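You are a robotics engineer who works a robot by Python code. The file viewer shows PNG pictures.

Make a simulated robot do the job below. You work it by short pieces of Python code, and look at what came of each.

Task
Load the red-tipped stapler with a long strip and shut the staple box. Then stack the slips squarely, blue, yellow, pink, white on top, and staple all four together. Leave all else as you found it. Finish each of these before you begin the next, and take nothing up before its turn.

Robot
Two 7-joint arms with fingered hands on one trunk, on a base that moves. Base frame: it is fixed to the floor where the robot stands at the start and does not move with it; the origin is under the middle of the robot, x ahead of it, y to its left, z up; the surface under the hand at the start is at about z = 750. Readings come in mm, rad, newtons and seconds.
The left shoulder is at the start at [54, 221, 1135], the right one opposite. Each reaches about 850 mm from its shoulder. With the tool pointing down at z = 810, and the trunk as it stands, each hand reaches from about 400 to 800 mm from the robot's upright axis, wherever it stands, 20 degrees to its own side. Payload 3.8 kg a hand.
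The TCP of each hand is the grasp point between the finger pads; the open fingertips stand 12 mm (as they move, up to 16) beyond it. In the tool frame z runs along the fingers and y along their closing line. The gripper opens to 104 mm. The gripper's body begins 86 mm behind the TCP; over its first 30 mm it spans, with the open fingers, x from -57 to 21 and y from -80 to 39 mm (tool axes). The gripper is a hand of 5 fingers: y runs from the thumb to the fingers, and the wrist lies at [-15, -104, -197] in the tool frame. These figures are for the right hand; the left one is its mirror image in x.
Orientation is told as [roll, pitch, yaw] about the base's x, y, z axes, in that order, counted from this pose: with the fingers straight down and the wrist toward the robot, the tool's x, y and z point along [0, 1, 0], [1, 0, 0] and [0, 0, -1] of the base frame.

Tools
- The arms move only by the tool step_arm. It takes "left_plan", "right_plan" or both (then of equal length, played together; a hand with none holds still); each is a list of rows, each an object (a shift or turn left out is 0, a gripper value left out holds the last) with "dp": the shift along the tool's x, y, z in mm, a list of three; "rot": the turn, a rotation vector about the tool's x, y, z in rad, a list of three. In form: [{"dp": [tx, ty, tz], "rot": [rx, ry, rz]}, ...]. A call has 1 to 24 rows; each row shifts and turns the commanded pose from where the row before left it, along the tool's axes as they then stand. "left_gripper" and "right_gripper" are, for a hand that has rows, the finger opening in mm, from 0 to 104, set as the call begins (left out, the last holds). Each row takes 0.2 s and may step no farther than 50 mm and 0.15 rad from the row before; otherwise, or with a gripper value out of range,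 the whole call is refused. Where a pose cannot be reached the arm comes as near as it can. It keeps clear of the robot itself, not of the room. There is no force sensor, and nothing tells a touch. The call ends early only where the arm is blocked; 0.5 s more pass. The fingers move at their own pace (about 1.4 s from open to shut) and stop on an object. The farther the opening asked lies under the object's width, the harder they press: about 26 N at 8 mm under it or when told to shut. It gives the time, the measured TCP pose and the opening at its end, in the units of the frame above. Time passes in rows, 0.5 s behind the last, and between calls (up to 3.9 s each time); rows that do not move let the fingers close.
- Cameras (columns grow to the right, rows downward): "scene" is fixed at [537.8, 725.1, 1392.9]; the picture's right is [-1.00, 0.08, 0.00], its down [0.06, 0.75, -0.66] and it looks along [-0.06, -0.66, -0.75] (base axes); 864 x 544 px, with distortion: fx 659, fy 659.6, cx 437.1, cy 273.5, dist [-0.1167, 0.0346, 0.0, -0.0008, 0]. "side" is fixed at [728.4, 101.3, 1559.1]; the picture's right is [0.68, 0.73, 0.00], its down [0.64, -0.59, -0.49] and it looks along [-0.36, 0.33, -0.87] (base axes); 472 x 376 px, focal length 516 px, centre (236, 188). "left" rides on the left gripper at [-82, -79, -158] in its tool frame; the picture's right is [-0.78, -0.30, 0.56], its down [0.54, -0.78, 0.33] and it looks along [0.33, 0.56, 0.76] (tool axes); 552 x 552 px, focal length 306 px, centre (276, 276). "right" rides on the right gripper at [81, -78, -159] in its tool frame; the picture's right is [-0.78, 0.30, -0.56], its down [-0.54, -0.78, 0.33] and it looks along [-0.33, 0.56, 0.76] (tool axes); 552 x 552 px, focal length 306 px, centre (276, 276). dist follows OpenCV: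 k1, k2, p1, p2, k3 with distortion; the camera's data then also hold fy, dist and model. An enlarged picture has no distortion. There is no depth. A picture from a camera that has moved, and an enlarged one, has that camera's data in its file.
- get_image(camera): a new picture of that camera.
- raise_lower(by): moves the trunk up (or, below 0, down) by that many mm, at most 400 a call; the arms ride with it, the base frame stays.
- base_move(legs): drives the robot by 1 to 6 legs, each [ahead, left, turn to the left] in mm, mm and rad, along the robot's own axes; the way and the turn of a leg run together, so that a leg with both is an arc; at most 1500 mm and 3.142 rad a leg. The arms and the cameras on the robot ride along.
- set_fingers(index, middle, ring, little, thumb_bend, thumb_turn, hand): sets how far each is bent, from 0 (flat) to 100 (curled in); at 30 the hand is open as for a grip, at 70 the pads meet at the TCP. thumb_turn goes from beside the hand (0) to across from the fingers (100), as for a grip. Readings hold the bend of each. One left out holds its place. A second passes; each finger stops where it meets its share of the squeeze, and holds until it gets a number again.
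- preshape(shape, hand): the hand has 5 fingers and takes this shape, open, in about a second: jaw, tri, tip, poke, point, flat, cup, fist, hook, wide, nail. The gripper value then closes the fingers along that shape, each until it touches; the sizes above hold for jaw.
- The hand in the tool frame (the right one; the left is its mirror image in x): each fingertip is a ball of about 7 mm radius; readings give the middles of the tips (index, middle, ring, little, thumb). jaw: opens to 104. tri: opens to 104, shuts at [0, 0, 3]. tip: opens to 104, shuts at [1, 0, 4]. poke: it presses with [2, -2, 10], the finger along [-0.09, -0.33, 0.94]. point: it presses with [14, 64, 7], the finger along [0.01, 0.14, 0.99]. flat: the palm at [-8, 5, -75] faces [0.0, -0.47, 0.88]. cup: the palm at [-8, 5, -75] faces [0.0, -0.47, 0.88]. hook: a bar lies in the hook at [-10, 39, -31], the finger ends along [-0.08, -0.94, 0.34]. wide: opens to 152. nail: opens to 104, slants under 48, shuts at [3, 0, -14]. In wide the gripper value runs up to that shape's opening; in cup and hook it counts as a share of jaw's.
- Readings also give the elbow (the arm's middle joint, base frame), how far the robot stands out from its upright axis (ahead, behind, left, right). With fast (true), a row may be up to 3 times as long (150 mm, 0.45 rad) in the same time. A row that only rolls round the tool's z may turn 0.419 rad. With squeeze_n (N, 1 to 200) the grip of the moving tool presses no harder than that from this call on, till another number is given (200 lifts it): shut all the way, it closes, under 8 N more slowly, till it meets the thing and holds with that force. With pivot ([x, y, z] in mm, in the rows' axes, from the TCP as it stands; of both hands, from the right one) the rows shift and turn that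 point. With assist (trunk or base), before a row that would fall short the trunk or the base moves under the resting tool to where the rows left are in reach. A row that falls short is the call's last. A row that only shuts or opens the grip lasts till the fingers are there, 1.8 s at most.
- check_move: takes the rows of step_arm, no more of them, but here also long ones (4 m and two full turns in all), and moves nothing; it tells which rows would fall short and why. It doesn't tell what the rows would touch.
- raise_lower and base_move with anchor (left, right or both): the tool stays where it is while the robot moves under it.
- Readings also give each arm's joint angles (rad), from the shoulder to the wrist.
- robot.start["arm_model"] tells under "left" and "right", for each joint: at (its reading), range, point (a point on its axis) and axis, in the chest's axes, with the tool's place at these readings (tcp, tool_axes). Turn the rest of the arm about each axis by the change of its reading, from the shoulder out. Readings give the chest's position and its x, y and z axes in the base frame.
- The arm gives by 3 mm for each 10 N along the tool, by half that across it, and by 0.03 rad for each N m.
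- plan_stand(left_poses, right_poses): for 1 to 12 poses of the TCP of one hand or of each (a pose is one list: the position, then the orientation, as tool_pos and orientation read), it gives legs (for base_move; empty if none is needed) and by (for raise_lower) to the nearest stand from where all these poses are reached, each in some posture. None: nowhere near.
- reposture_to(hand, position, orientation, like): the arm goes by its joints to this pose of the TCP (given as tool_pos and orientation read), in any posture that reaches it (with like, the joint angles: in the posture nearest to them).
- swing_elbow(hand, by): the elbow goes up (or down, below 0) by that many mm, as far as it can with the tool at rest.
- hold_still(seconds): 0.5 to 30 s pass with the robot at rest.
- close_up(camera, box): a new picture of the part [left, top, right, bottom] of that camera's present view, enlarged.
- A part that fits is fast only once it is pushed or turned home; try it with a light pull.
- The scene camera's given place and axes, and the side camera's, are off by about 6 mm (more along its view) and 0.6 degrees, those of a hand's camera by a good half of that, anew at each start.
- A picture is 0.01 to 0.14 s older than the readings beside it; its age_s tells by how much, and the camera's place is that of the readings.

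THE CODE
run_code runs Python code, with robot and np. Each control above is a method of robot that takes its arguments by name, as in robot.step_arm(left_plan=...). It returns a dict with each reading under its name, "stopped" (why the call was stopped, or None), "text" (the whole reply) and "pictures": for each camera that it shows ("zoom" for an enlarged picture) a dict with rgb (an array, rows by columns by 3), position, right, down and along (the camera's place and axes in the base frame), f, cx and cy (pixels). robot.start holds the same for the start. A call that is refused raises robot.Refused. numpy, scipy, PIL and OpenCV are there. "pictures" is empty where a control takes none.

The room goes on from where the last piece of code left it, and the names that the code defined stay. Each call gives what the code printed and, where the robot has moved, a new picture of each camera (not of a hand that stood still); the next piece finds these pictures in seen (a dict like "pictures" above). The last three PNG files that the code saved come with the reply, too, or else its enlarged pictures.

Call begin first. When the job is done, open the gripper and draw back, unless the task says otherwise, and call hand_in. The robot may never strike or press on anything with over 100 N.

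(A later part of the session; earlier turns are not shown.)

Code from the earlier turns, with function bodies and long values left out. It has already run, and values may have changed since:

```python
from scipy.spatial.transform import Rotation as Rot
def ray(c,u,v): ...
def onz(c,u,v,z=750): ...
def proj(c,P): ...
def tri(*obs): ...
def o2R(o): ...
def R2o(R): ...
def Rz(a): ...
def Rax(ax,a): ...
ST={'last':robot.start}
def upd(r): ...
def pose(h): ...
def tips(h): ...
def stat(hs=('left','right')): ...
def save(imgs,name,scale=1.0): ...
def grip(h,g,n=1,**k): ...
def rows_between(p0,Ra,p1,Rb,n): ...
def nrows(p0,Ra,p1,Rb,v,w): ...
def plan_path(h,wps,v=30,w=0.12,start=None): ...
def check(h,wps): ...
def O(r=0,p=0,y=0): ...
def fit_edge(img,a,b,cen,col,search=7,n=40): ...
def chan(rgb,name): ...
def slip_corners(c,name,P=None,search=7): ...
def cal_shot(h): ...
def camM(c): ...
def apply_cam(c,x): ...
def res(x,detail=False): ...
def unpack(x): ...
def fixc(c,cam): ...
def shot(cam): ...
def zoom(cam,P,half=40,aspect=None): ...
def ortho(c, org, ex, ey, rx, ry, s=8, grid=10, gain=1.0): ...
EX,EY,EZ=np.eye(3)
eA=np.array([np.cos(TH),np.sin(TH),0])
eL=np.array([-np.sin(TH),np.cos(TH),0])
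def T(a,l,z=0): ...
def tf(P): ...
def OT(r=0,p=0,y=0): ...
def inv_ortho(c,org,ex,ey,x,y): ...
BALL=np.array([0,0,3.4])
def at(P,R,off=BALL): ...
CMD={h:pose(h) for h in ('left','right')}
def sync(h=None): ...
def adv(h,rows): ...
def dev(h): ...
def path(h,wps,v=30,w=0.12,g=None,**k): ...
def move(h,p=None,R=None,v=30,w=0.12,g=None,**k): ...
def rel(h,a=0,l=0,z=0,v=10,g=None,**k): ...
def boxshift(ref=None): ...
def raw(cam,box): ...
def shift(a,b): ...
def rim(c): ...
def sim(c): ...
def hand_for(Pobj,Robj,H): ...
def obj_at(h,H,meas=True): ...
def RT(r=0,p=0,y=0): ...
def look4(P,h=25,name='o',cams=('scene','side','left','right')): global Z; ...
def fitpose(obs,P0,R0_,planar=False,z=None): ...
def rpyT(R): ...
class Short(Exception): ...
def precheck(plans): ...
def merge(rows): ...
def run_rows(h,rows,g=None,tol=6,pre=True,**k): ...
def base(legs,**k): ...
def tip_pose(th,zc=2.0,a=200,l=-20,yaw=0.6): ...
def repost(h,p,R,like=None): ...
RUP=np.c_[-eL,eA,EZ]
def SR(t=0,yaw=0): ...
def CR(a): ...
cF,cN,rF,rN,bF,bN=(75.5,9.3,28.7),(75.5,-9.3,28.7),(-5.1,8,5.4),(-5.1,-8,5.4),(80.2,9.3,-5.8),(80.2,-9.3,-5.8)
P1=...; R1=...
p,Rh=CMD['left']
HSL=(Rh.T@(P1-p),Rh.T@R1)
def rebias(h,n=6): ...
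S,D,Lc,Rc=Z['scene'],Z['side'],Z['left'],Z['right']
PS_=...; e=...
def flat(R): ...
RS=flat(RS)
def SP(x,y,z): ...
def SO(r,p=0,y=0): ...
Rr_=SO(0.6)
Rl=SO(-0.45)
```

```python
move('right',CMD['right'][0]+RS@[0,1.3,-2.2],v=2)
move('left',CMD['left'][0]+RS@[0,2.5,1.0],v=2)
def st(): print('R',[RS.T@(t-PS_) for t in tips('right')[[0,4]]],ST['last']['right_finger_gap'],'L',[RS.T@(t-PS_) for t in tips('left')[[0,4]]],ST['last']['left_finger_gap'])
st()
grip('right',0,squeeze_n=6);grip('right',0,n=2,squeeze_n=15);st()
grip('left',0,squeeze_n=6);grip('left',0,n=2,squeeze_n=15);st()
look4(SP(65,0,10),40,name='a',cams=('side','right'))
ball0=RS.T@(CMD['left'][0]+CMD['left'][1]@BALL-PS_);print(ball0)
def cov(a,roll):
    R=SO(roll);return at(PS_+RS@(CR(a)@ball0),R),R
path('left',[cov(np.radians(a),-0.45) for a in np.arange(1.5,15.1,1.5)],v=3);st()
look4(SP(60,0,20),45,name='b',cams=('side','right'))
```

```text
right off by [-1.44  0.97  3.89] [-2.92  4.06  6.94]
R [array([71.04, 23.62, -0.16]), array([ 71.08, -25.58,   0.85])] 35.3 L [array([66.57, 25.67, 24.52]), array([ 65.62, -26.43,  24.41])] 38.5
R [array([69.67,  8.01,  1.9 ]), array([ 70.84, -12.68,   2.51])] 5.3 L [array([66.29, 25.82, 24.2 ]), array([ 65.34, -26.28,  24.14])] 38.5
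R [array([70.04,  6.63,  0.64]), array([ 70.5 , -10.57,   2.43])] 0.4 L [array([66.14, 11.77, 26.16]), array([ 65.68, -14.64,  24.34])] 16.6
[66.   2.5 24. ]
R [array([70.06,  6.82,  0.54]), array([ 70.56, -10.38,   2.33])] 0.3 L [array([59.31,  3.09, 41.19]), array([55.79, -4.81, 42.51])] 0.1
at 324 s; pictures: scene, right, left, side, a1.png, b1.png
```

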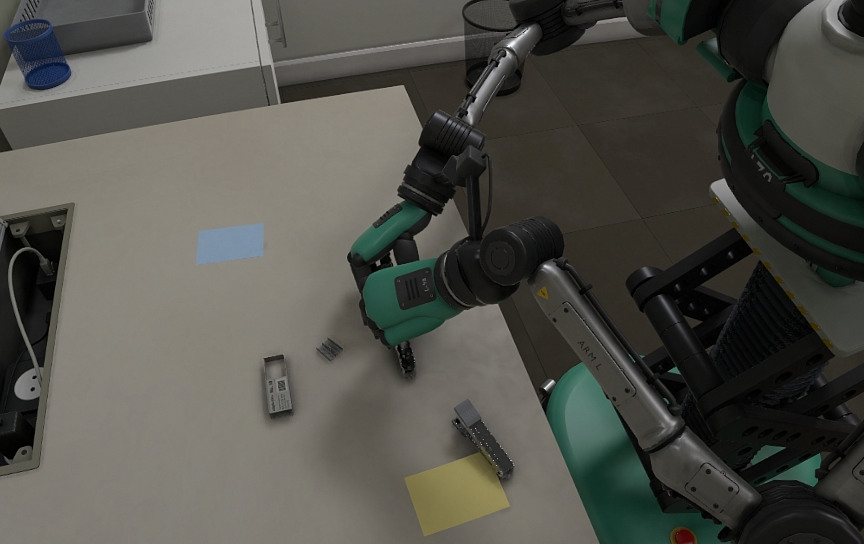

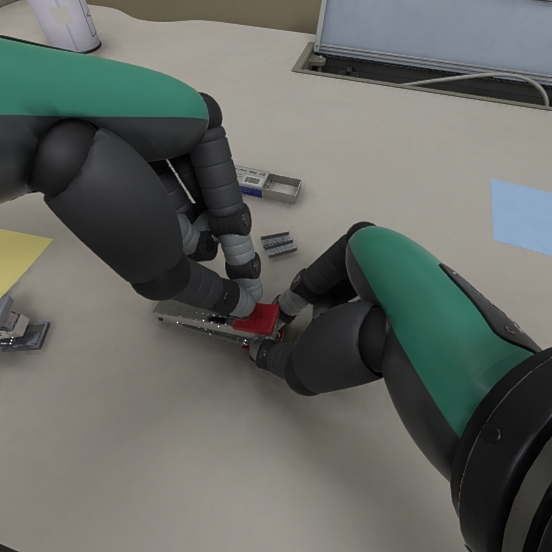

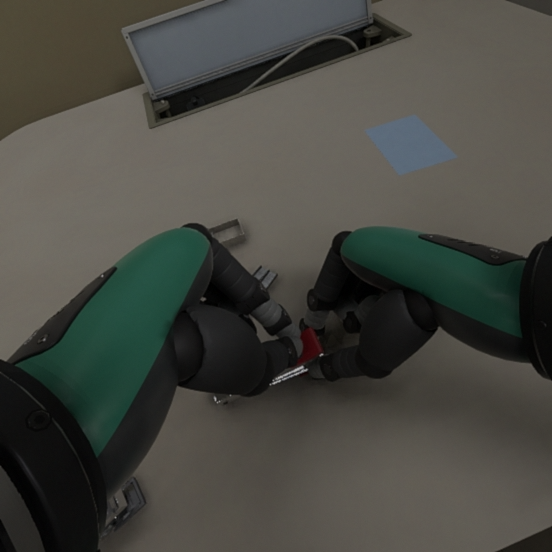

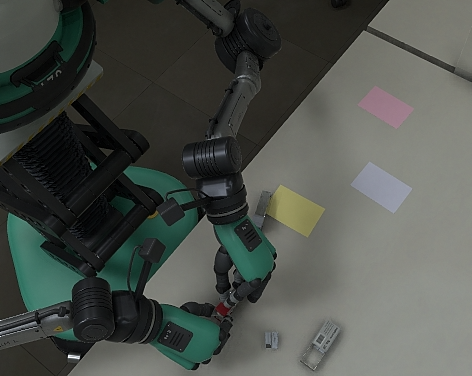

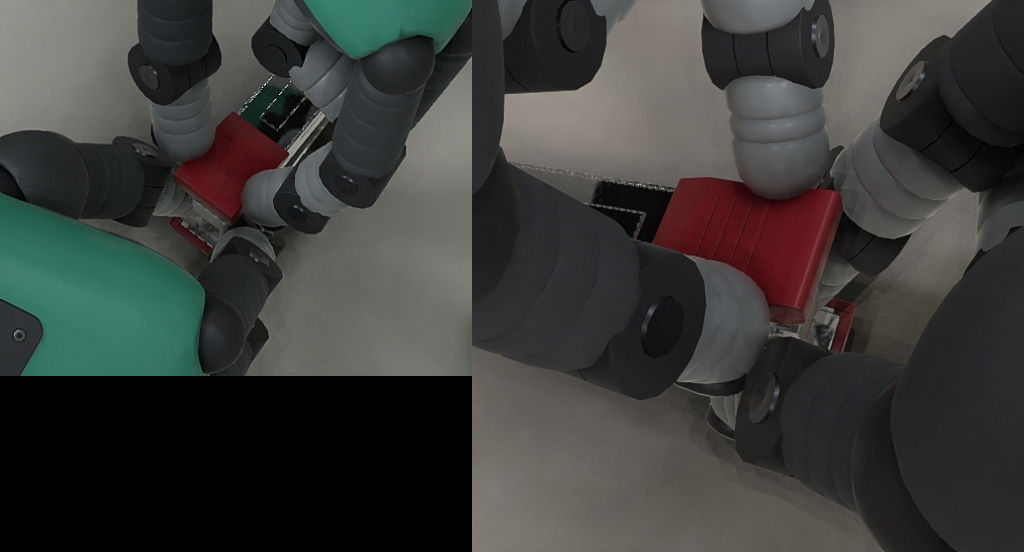

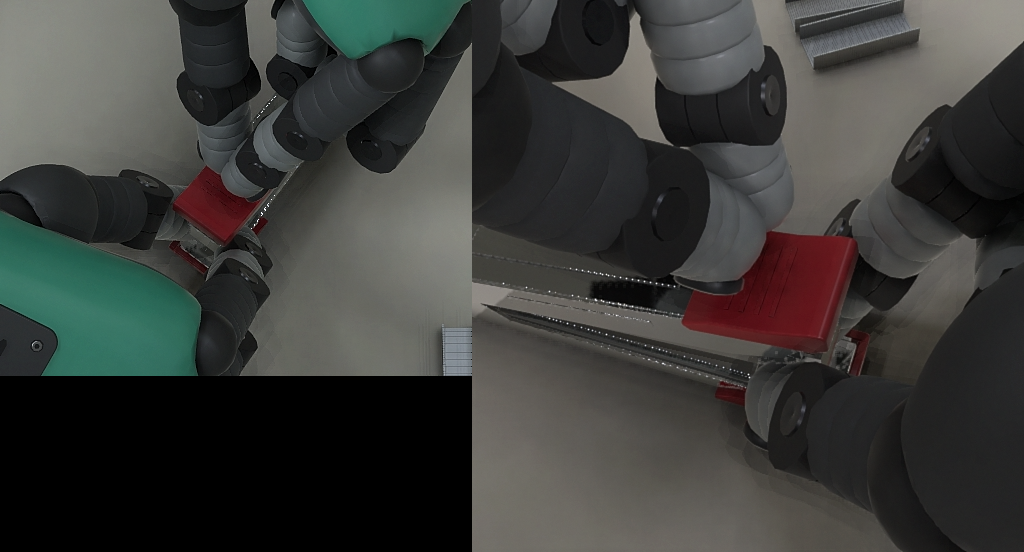

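```python
move('right',CMD['right'][0]+RS@[0,0,1.5],v=2)
grip('left',36)
Rl=SO(-0.45)
move('left',at(SP(58,1.5,15.5),Rl),Rl,v=5);st()
grip('left',0,squeeze_n=6);grip('left',0,n=3,squeeze_n=26);st()
look4(SP(60,0,15),40,name='a',cams=('side','right'))
ball0=RS.T@(CMD['left'][0]+CMD['left'][1]@BALL-PS_);print(ball0)
path('left',[cov(np.radians(a),-0.45) for a in np.arange(1.5,9.1,1.5)],v=3,tol=12);st();print(dev('left'),dev('right'))
look4(SP(50,0,20),50,name='b',cams=('side','right'))
```

```text
R [array([69.78,  7.6 , -0.38]), array([ 70.05, -11.51,   1.39])] 0.2 L [array([58.11, 24.94, 15.71]), array([ 57.8 , -25.26,  16.17])] 36.4
R [array([69.65,  8.02, -0.4 ]), array([ 69.63, -10.79,   1.  ])] 0.2 L [array([59.96, 12.06, 13.27]), array([ 58.44, -13.03,  14.84])] 10.2
[58.   1.5 15.5]
R [array([69.73,  7.91, -0.48]), array([ 69.72, -10.9 ,   0.88])] 0.2 L [array([55.76, 11.82, 22.87]), array([ 54.26, -13.27,  24.44])] 10.2
(array([-1.35,  0.74, -1.14]), array([ 0.07,  3.  , -0.06])) (array([-0.16,  0.74,  1.99]), array([-3.06, -2.94,  5.93]))
at 333 s; pictures: scene, left, side, a1.png, b1.png
```

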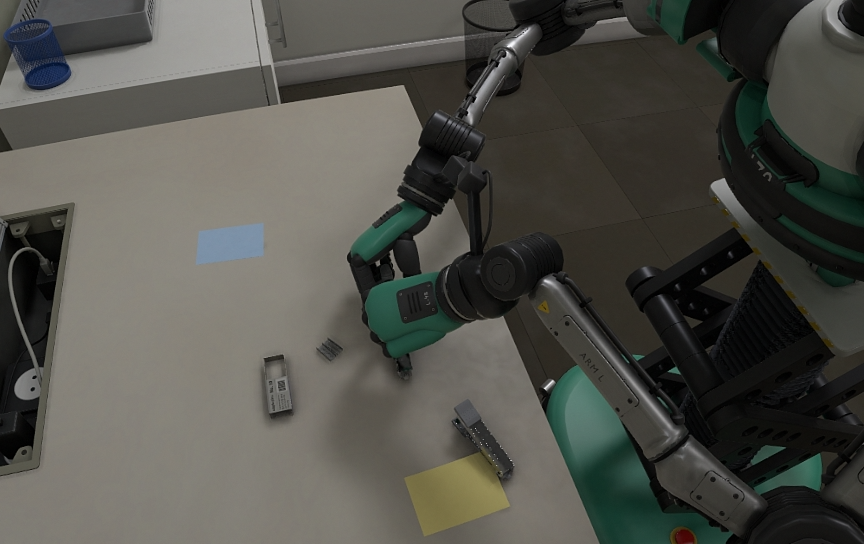

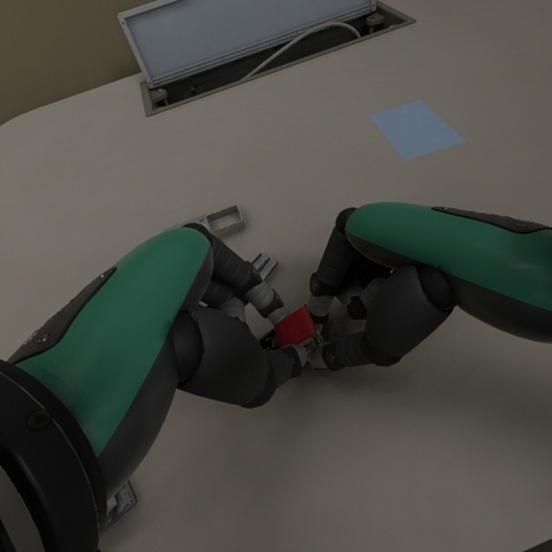

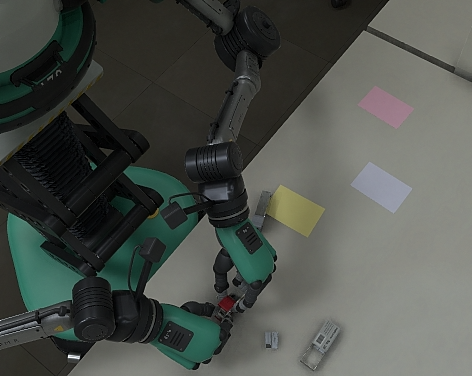

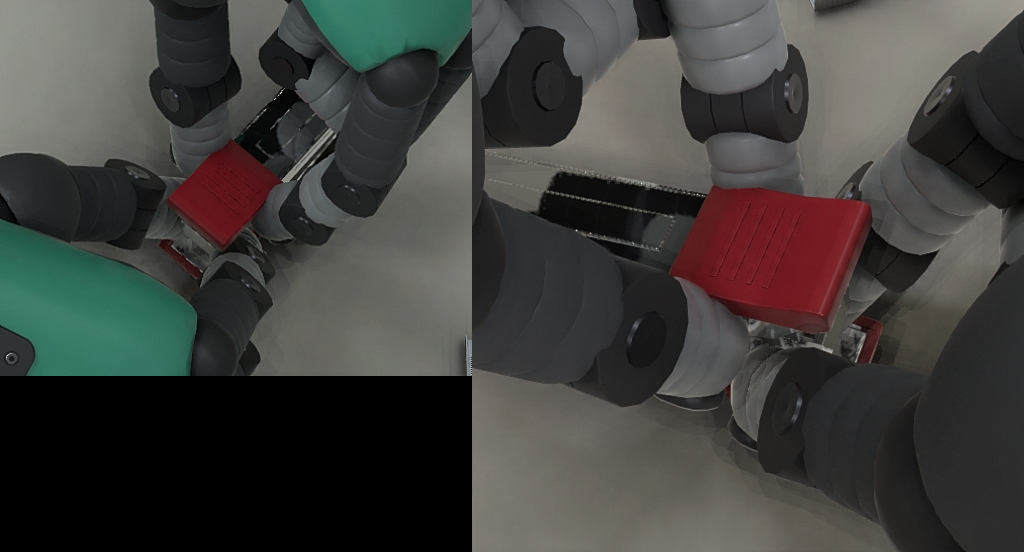

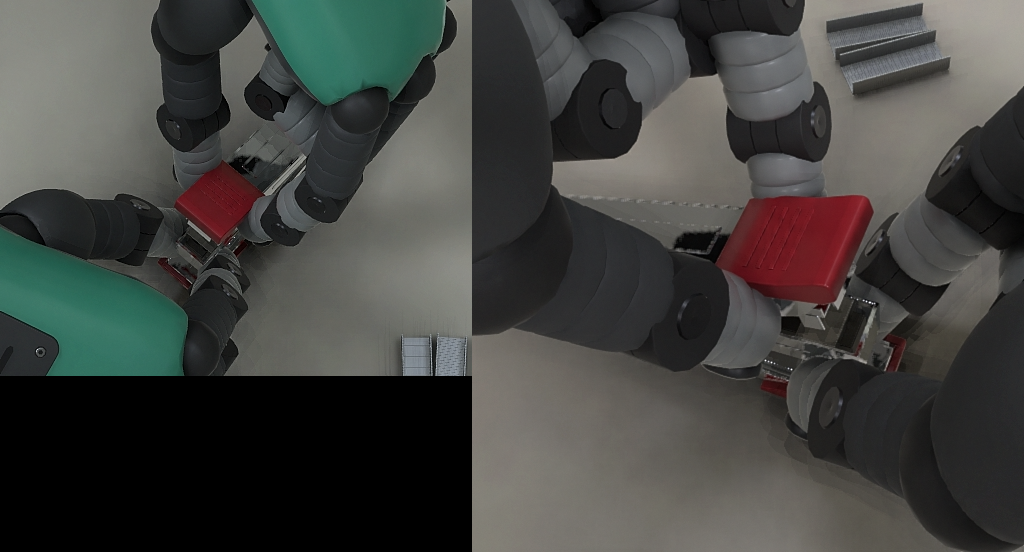

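```python
path('left',[cov(np.radians(a),-0.45) for a in np.arange(12,81,4)],v=5,tol=8);st();print(dev('left'),dev('right'))
look4(SP(35,0,25),55,cams=('side','left','right'))
```

```text
R [array([69.4 ,  7.35, -0.49]), array([ 69.38, -11.05,   0.91])] 0.1 L [array([-3.35, 13.15, 60.19]), array([ -5.24, -10.95,  61.55])] 10.1
(array([-0.05, -0.22,  0.73]), array([-1.95,  2.05, -1.06])) (array([-0.31,  1.07,  1.99]), array([-1.02, -0.98,  5.94]))
at 337 s; pictures: scene, left, side, o1.png, o2.png
```

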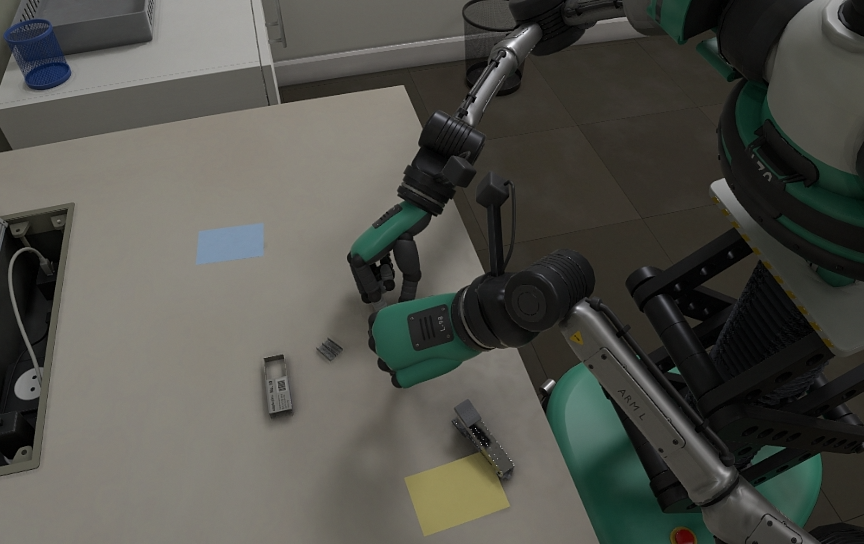

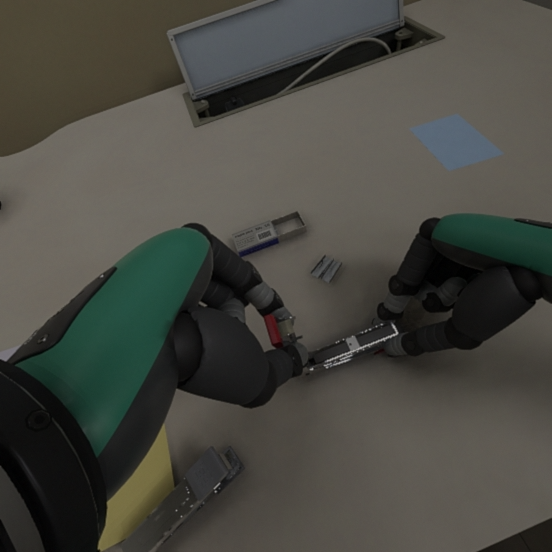

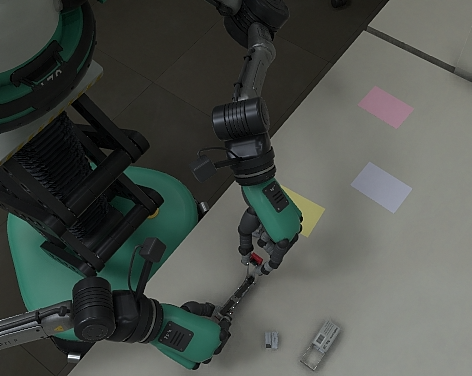

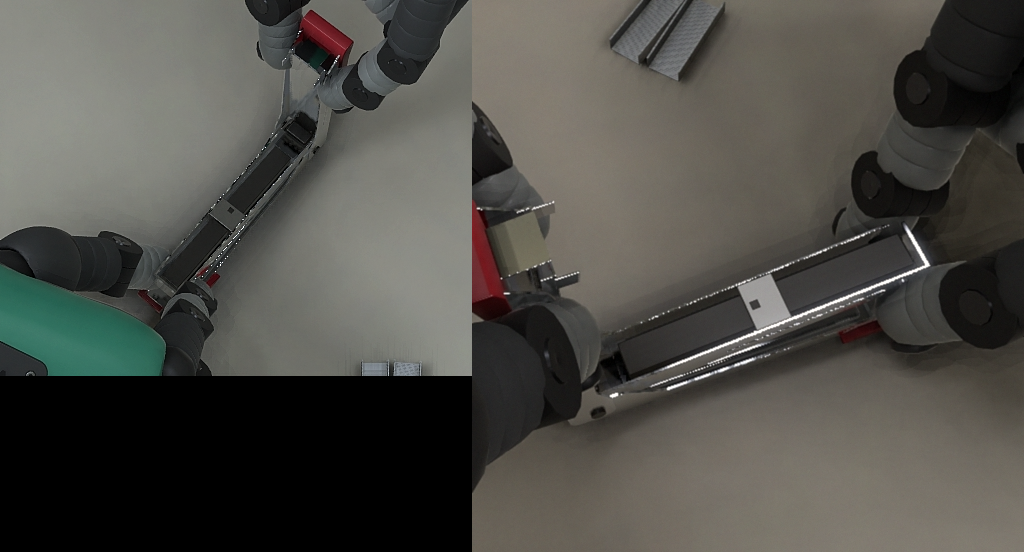

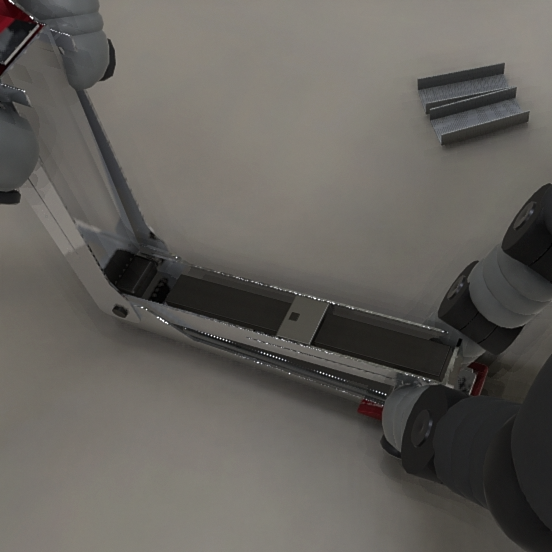

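```python
ims=[]
for lo,hi in ((84,104),(108,124)):
    path('left',[cov(np.radians(a),-0.45) for a in np.arange(lo,hi+1,4)],v=5,tol=8);st();print(dev('left'),dev('right'))
    ims.append(zoom('right',SP(20,0,15),70)['rgb']*1.2)
save(ims,'o1.png')
```

```text
R [array([68.27,  7.84,  0.3 ]), array([ 68.25, -10.57,   1.7 ])] 0.1 L [array([-27.51,  12.14,  51.89]), array([-29.4 , -11.96,  53.25])] 10.1
(array([-1.05,  0.09, -0.29]), array([-1.95,  2.05, -1.06])) (array([0.2 , 2.2 , 2.79]), array([-3.02, -0.94,  5.94]))
R [array([68.71,  7.22,  0.8 ]), array([ 68.35, -10.58,   1.7 ])] 0.1 L [array([-43.81,  12.81,  41.09]), array([-45.7 , -11.28,  42.45])] 10.1
(array([-0.37,  0.16,  2.02]), array([-1.95,  2.05, -1.06])) (array([0.19, 2.1 , 2.79]), array([-3.02, -0.94,  5.94]))
at 340 s; pictures: scene, left, side, o1.png
```

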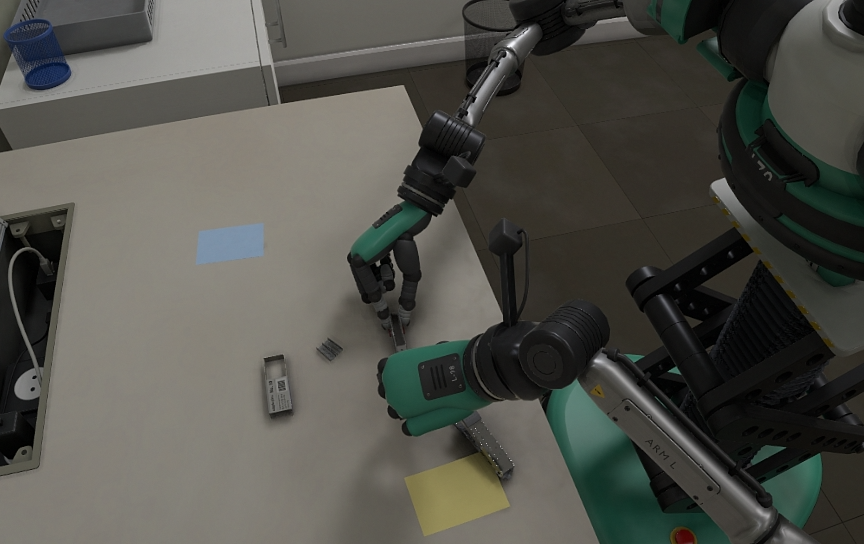

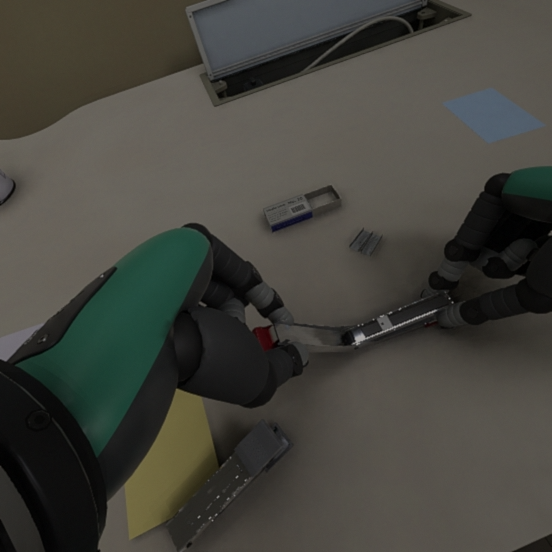

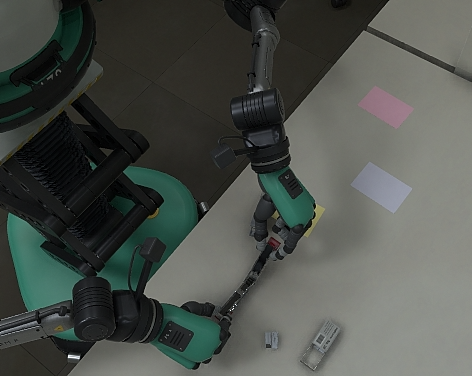

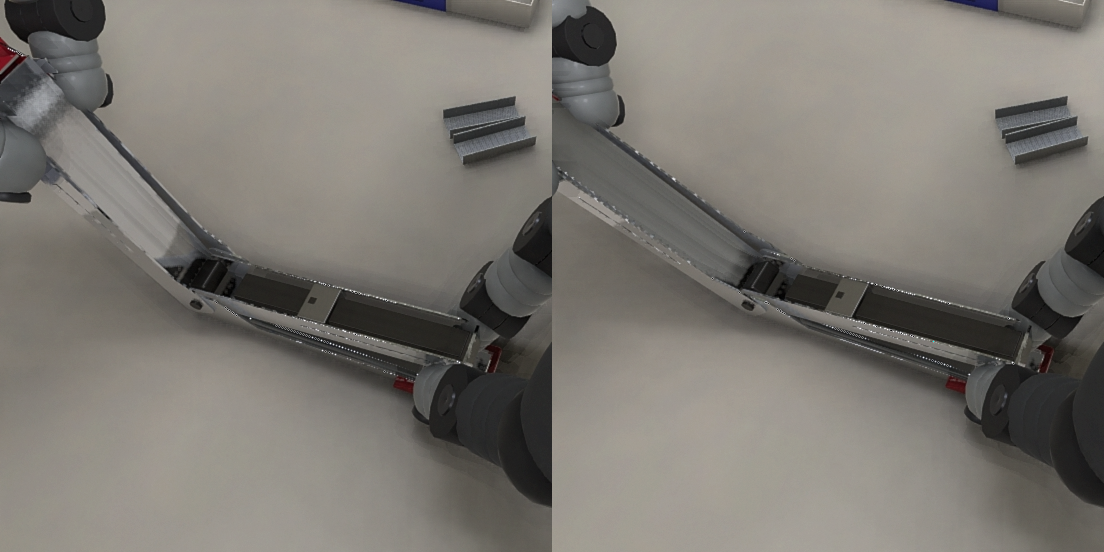

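```python
grip('left',30,n=3)
look4(SP(0,0,20),70,cams=('side','right'))
```

```text
at 342 s; pictures: scene, left, side, o1.png
```

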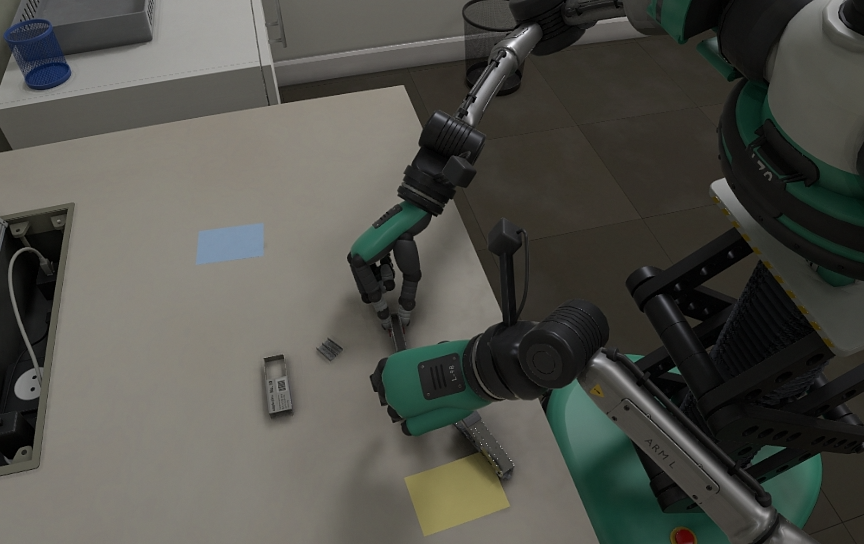

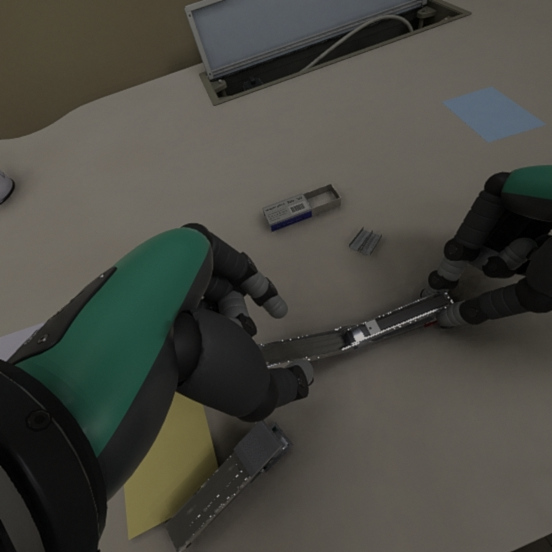

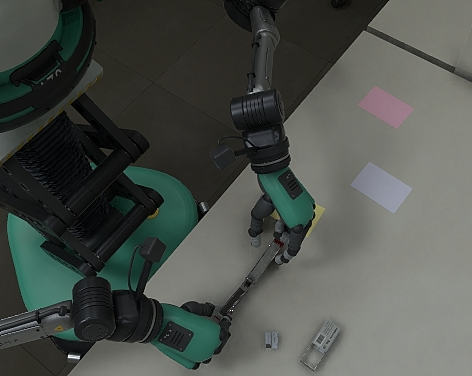

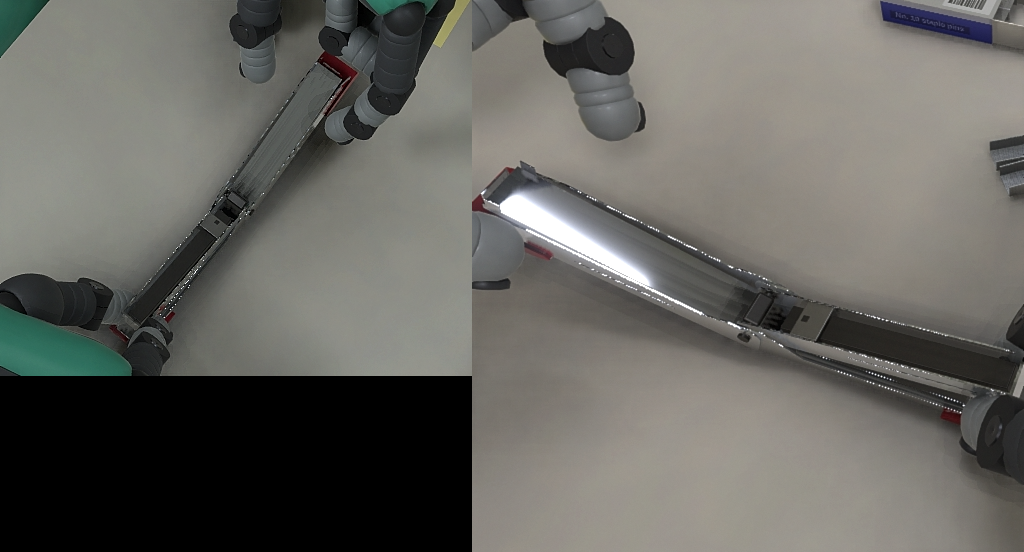

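```python
rel('left',z=50,v=12)
grip('right',34)
rel('right',z=6,l=-6,v=3);rel('right',z=30,l=-25,v=8)
move('left',T(150,220,150),OT(-0.4,0,-0.4),v=30)
move('right',T(170,-170,110),OT(0.3,0,0.3),v=20)
z1=zoom('scene',SP(45,0,8),26);z2=zoom('side',SP(40,0,8),42);z3=zoom('right',SP(45,0,8),38)
save([z1['rgb']*1.5],'o1.png');save([z2['rgb']*1.3,z3['rgb']*1.3],'o2.png')
```

```text
at 351 s; pictures: scene, right, left, side, o1.png, o2.png
```

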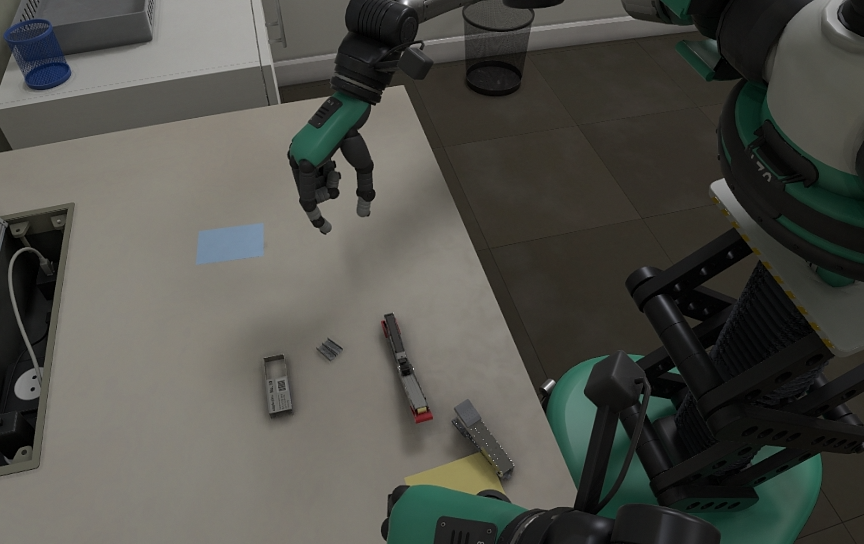

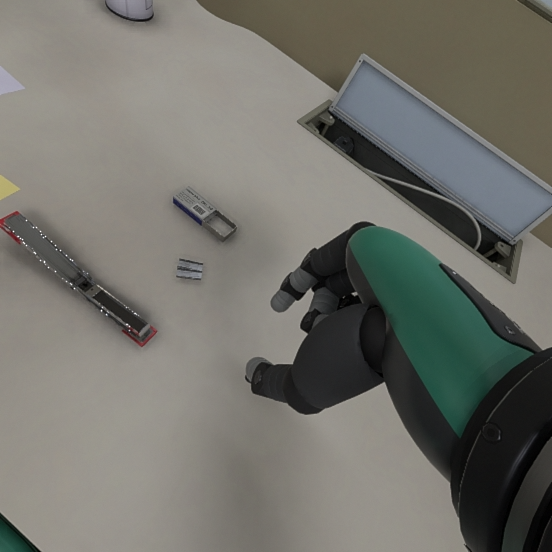

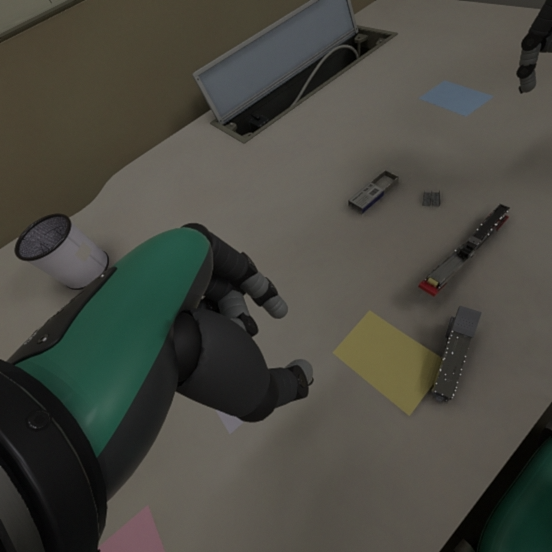

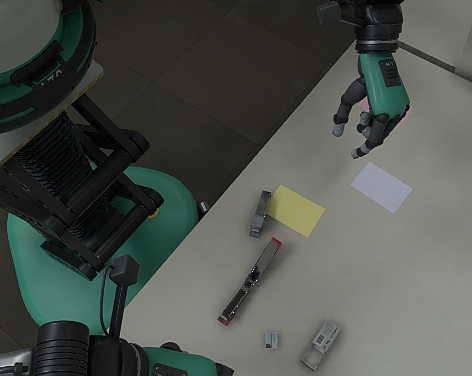

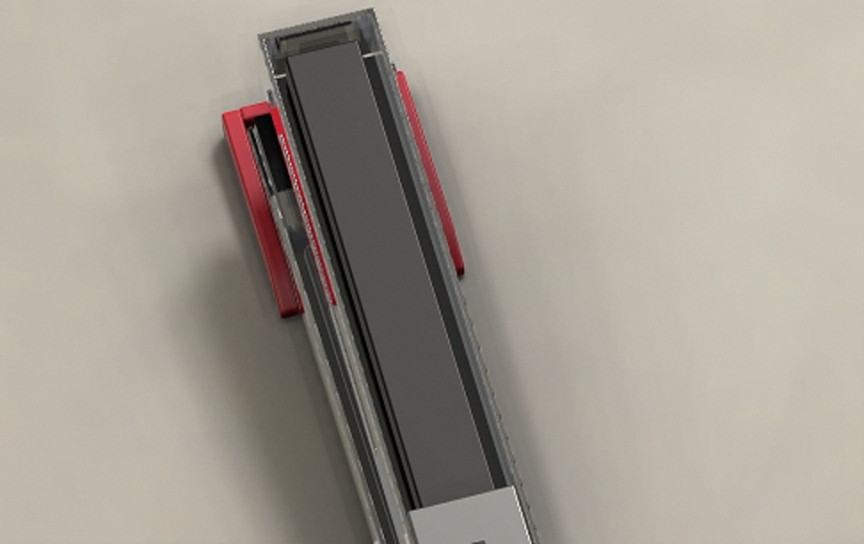

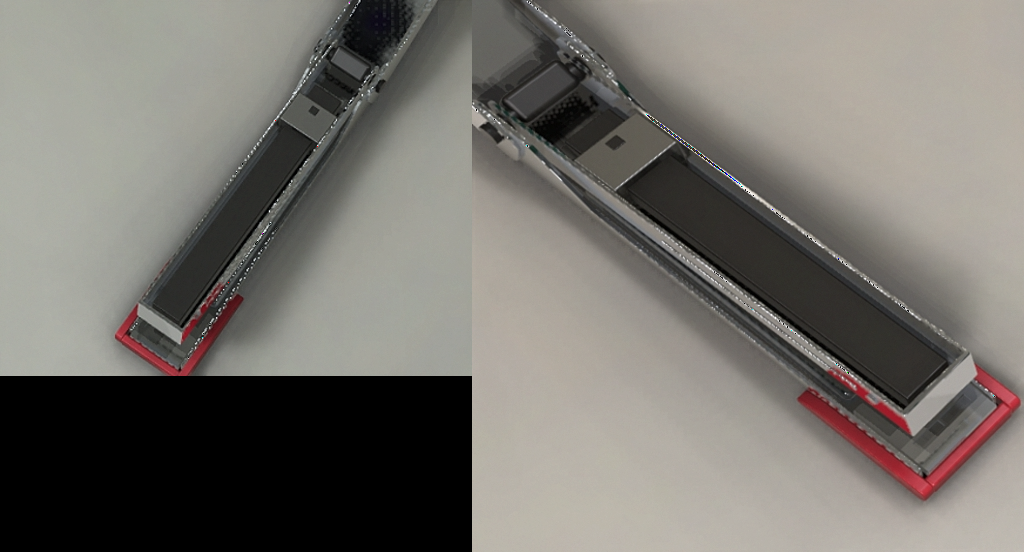

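```python
mag=[tri((z1,259,35),(z2,183,331),(z3,497,350)),tri((z1,374,8),(z2,137,304),(z3,432,412))]
for q,e in mag: print('front top',tf(q),e)
print('pusher',[tf(tri((z1,410,512),(z2,318,143),(z3,205,141))[0]),tf(tri((z1,516,486),(z2,282,120),(z3,146,191))[0])])
print('rail front',[tf(tri((z1,287,57),(z3,476,362))[0]),tf(tri((z1,358,42),(z3,438,398))[0])])
a1=zoom('scene',T(213,-65,2),18);a2=zoom('side',T(213,-65,2),22);a3=zoom('right',T(213,-65,2),25)
save([ortho(a1,T(0,0,0.2),eA,eL,(190,235),(-85,-45),s=10,grid=5,gain=1.5),ortho(a2,T(0,0,0.2),eA,eL,(190,235),(-85,-45),s=10,grid=5,gain=1.3),ortho(a3,T(0,0,0.2),eA,eL,(190,235),(-85,-45),s=10,grid=5,gain=1.3)],'o1.png')
```

```text
front top [144.82 -84.72  20.97] [0.2  0.74 0.85]
front top [133.2  -85.45  20.64] [0.2  0.37 0.54]
pusher [array([142.16, -31.08,  13.79]), array([132.1 , -31.58,  13.38])]
rail front [array([142.5 , -83.83,  17.84]), array([135.55, -83.97,  17.75])]
at 351 s; pictures: o1.png
```

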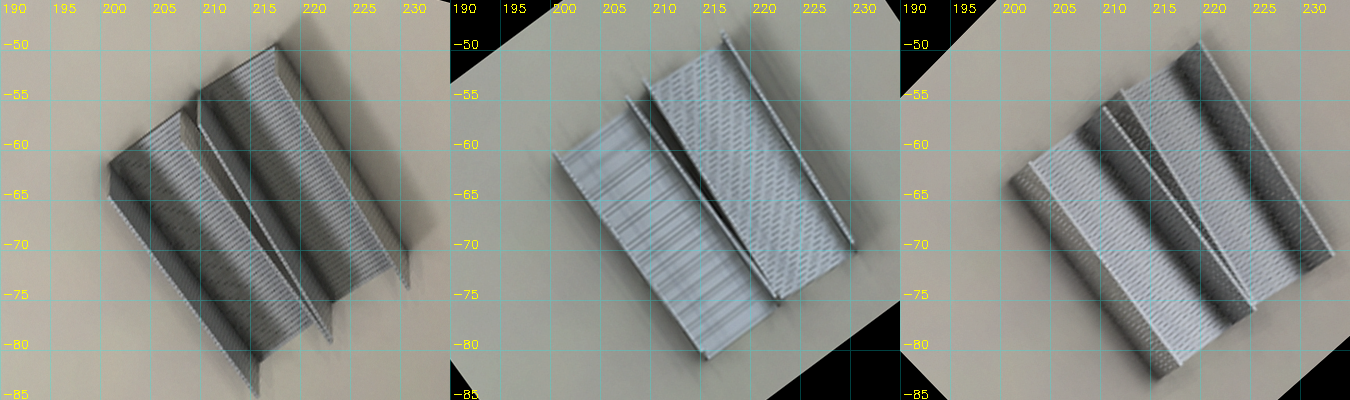

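```python
upd(robot.preshape(shape='nail',hand='left'));grip('left',36);print(ST['last']['left_fingertips'])
NL=np.array([-1.5,0,-14.3])
Rl=OT(0,0,-1.005);PB=T(220.3+1.0,-62.3+0.6,0)
move('right',T(120,-190,70),OT(0.7,-0.3,0.3),v=20)
move('left',at(PB+[0,0,70],Rl,NL),Rl,v=25)
rebias('left',4)
move('left',at(PB+[0,0,14],Rl,NL),Rl,v=10)
move('left',at(PB+[0,0,8.5],Rl,NL),Rl,v=3)
print(tf(tips('left'))[[0,4]],dev('left'))
look4(PB+[0,0,5],32,cams=('side','left','right'))
```

```text
[[-2.0, 24.5, -14.4], [8.7, -3.9, -47.3], [25.4, -6.9, -54.4], [35.7, -7.6, -61.5], [-0.8, -27.4, -15.2]]
rebias left [-0.62  0.08 -0.67]
[[235.34 -83.48   7.73]
 [208.58 -40.06   8.88]] (array([ 1.05,  0.22, -0.5 ]), array([ 2.  ,  2.45, -1.7 ]))
at 363 s; pictures: scene, right, left, side, o1.png, o2.png
```

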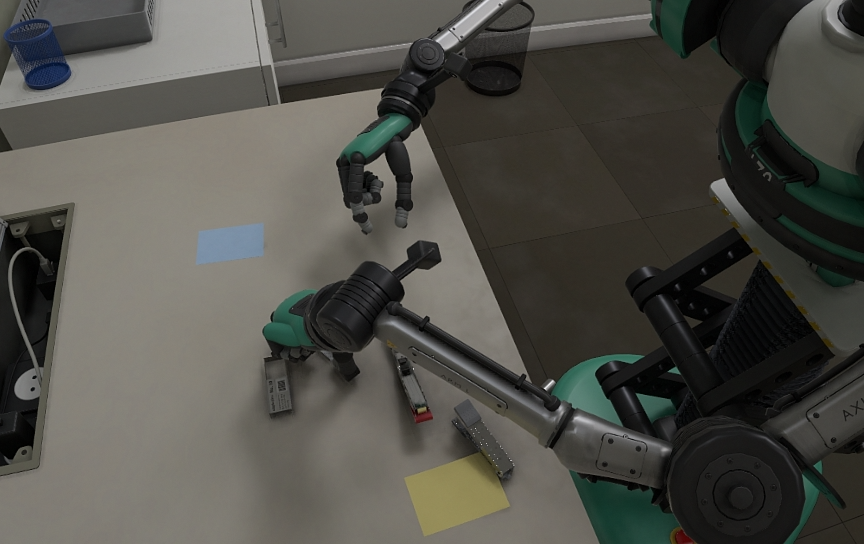

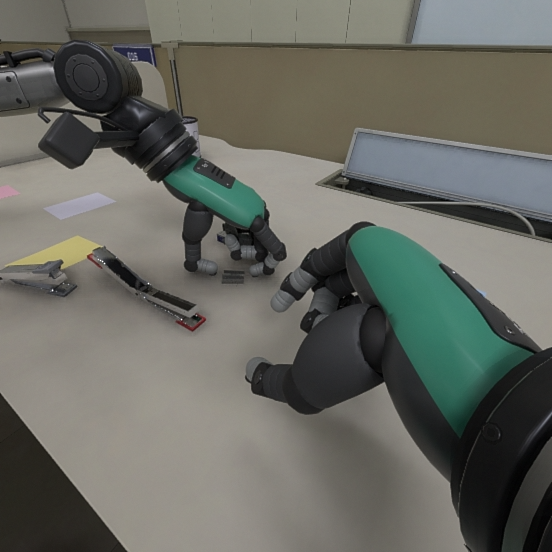

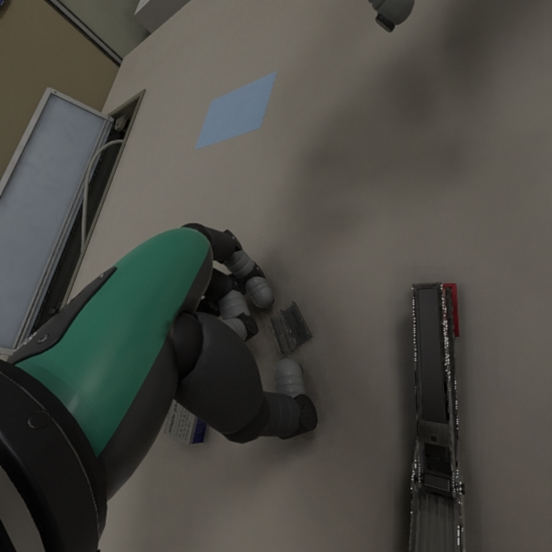

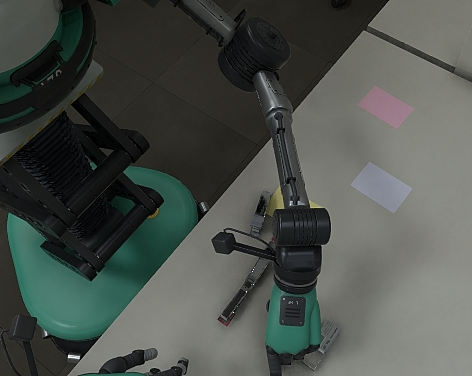

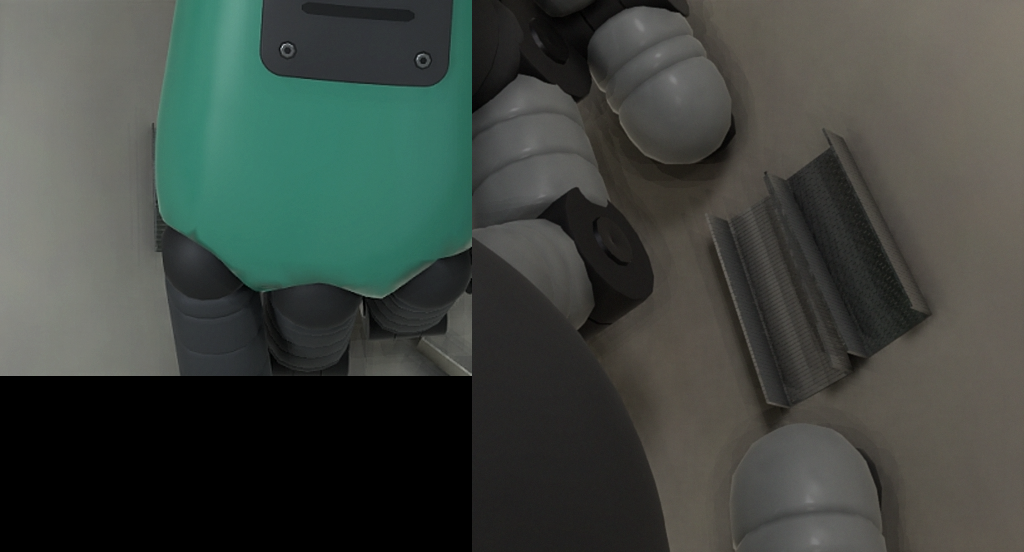

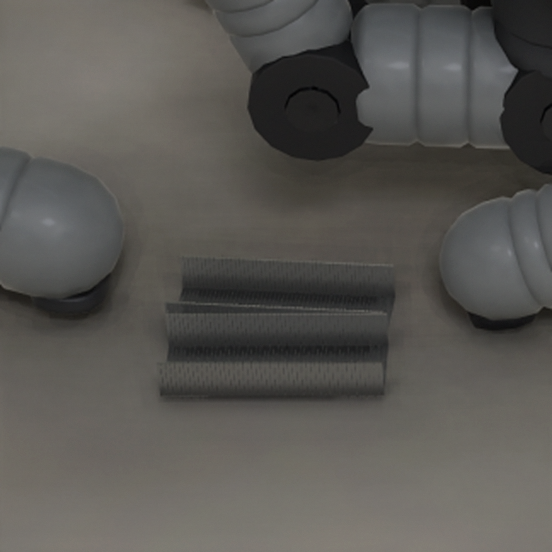

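```python
rel('left',z=-1.0,v=2);print(tf(tips('left'))[[0,4]],dev('left'))
grip('left',0,squeeze_n=4);grip('left',0,n=2)
print(tf(tips('left'))[[0,4]],ST['last']['left_finger_gap'])
look4(PB+[0,0,5],28,name='a',cams=('left','right'))
rel('left',z=10,v=5)
print(tf(tips('left'))[[0,4]],ST['last']['left_finger_gap'])
look4(PB+[0,0,10],28,name='b',cams=('left','right'))
```

```text
[[234.38 -84.83   7.33]
 [207.62 -41.41   8.48]] (array([ 0.09, -1.12,  0.1 ]), array([ 2.  ,  2.45, -1.7 ]))
[[229.5  -77.21   6.25]
 [211.35 -45.51   8.06]] 20.2
[[228.63 -77.07  15.42]
 [210.48 -45.37  17.3 ]] 20.2
at 366 s; pictures: scene, left, side, a1.png, b1.png
```

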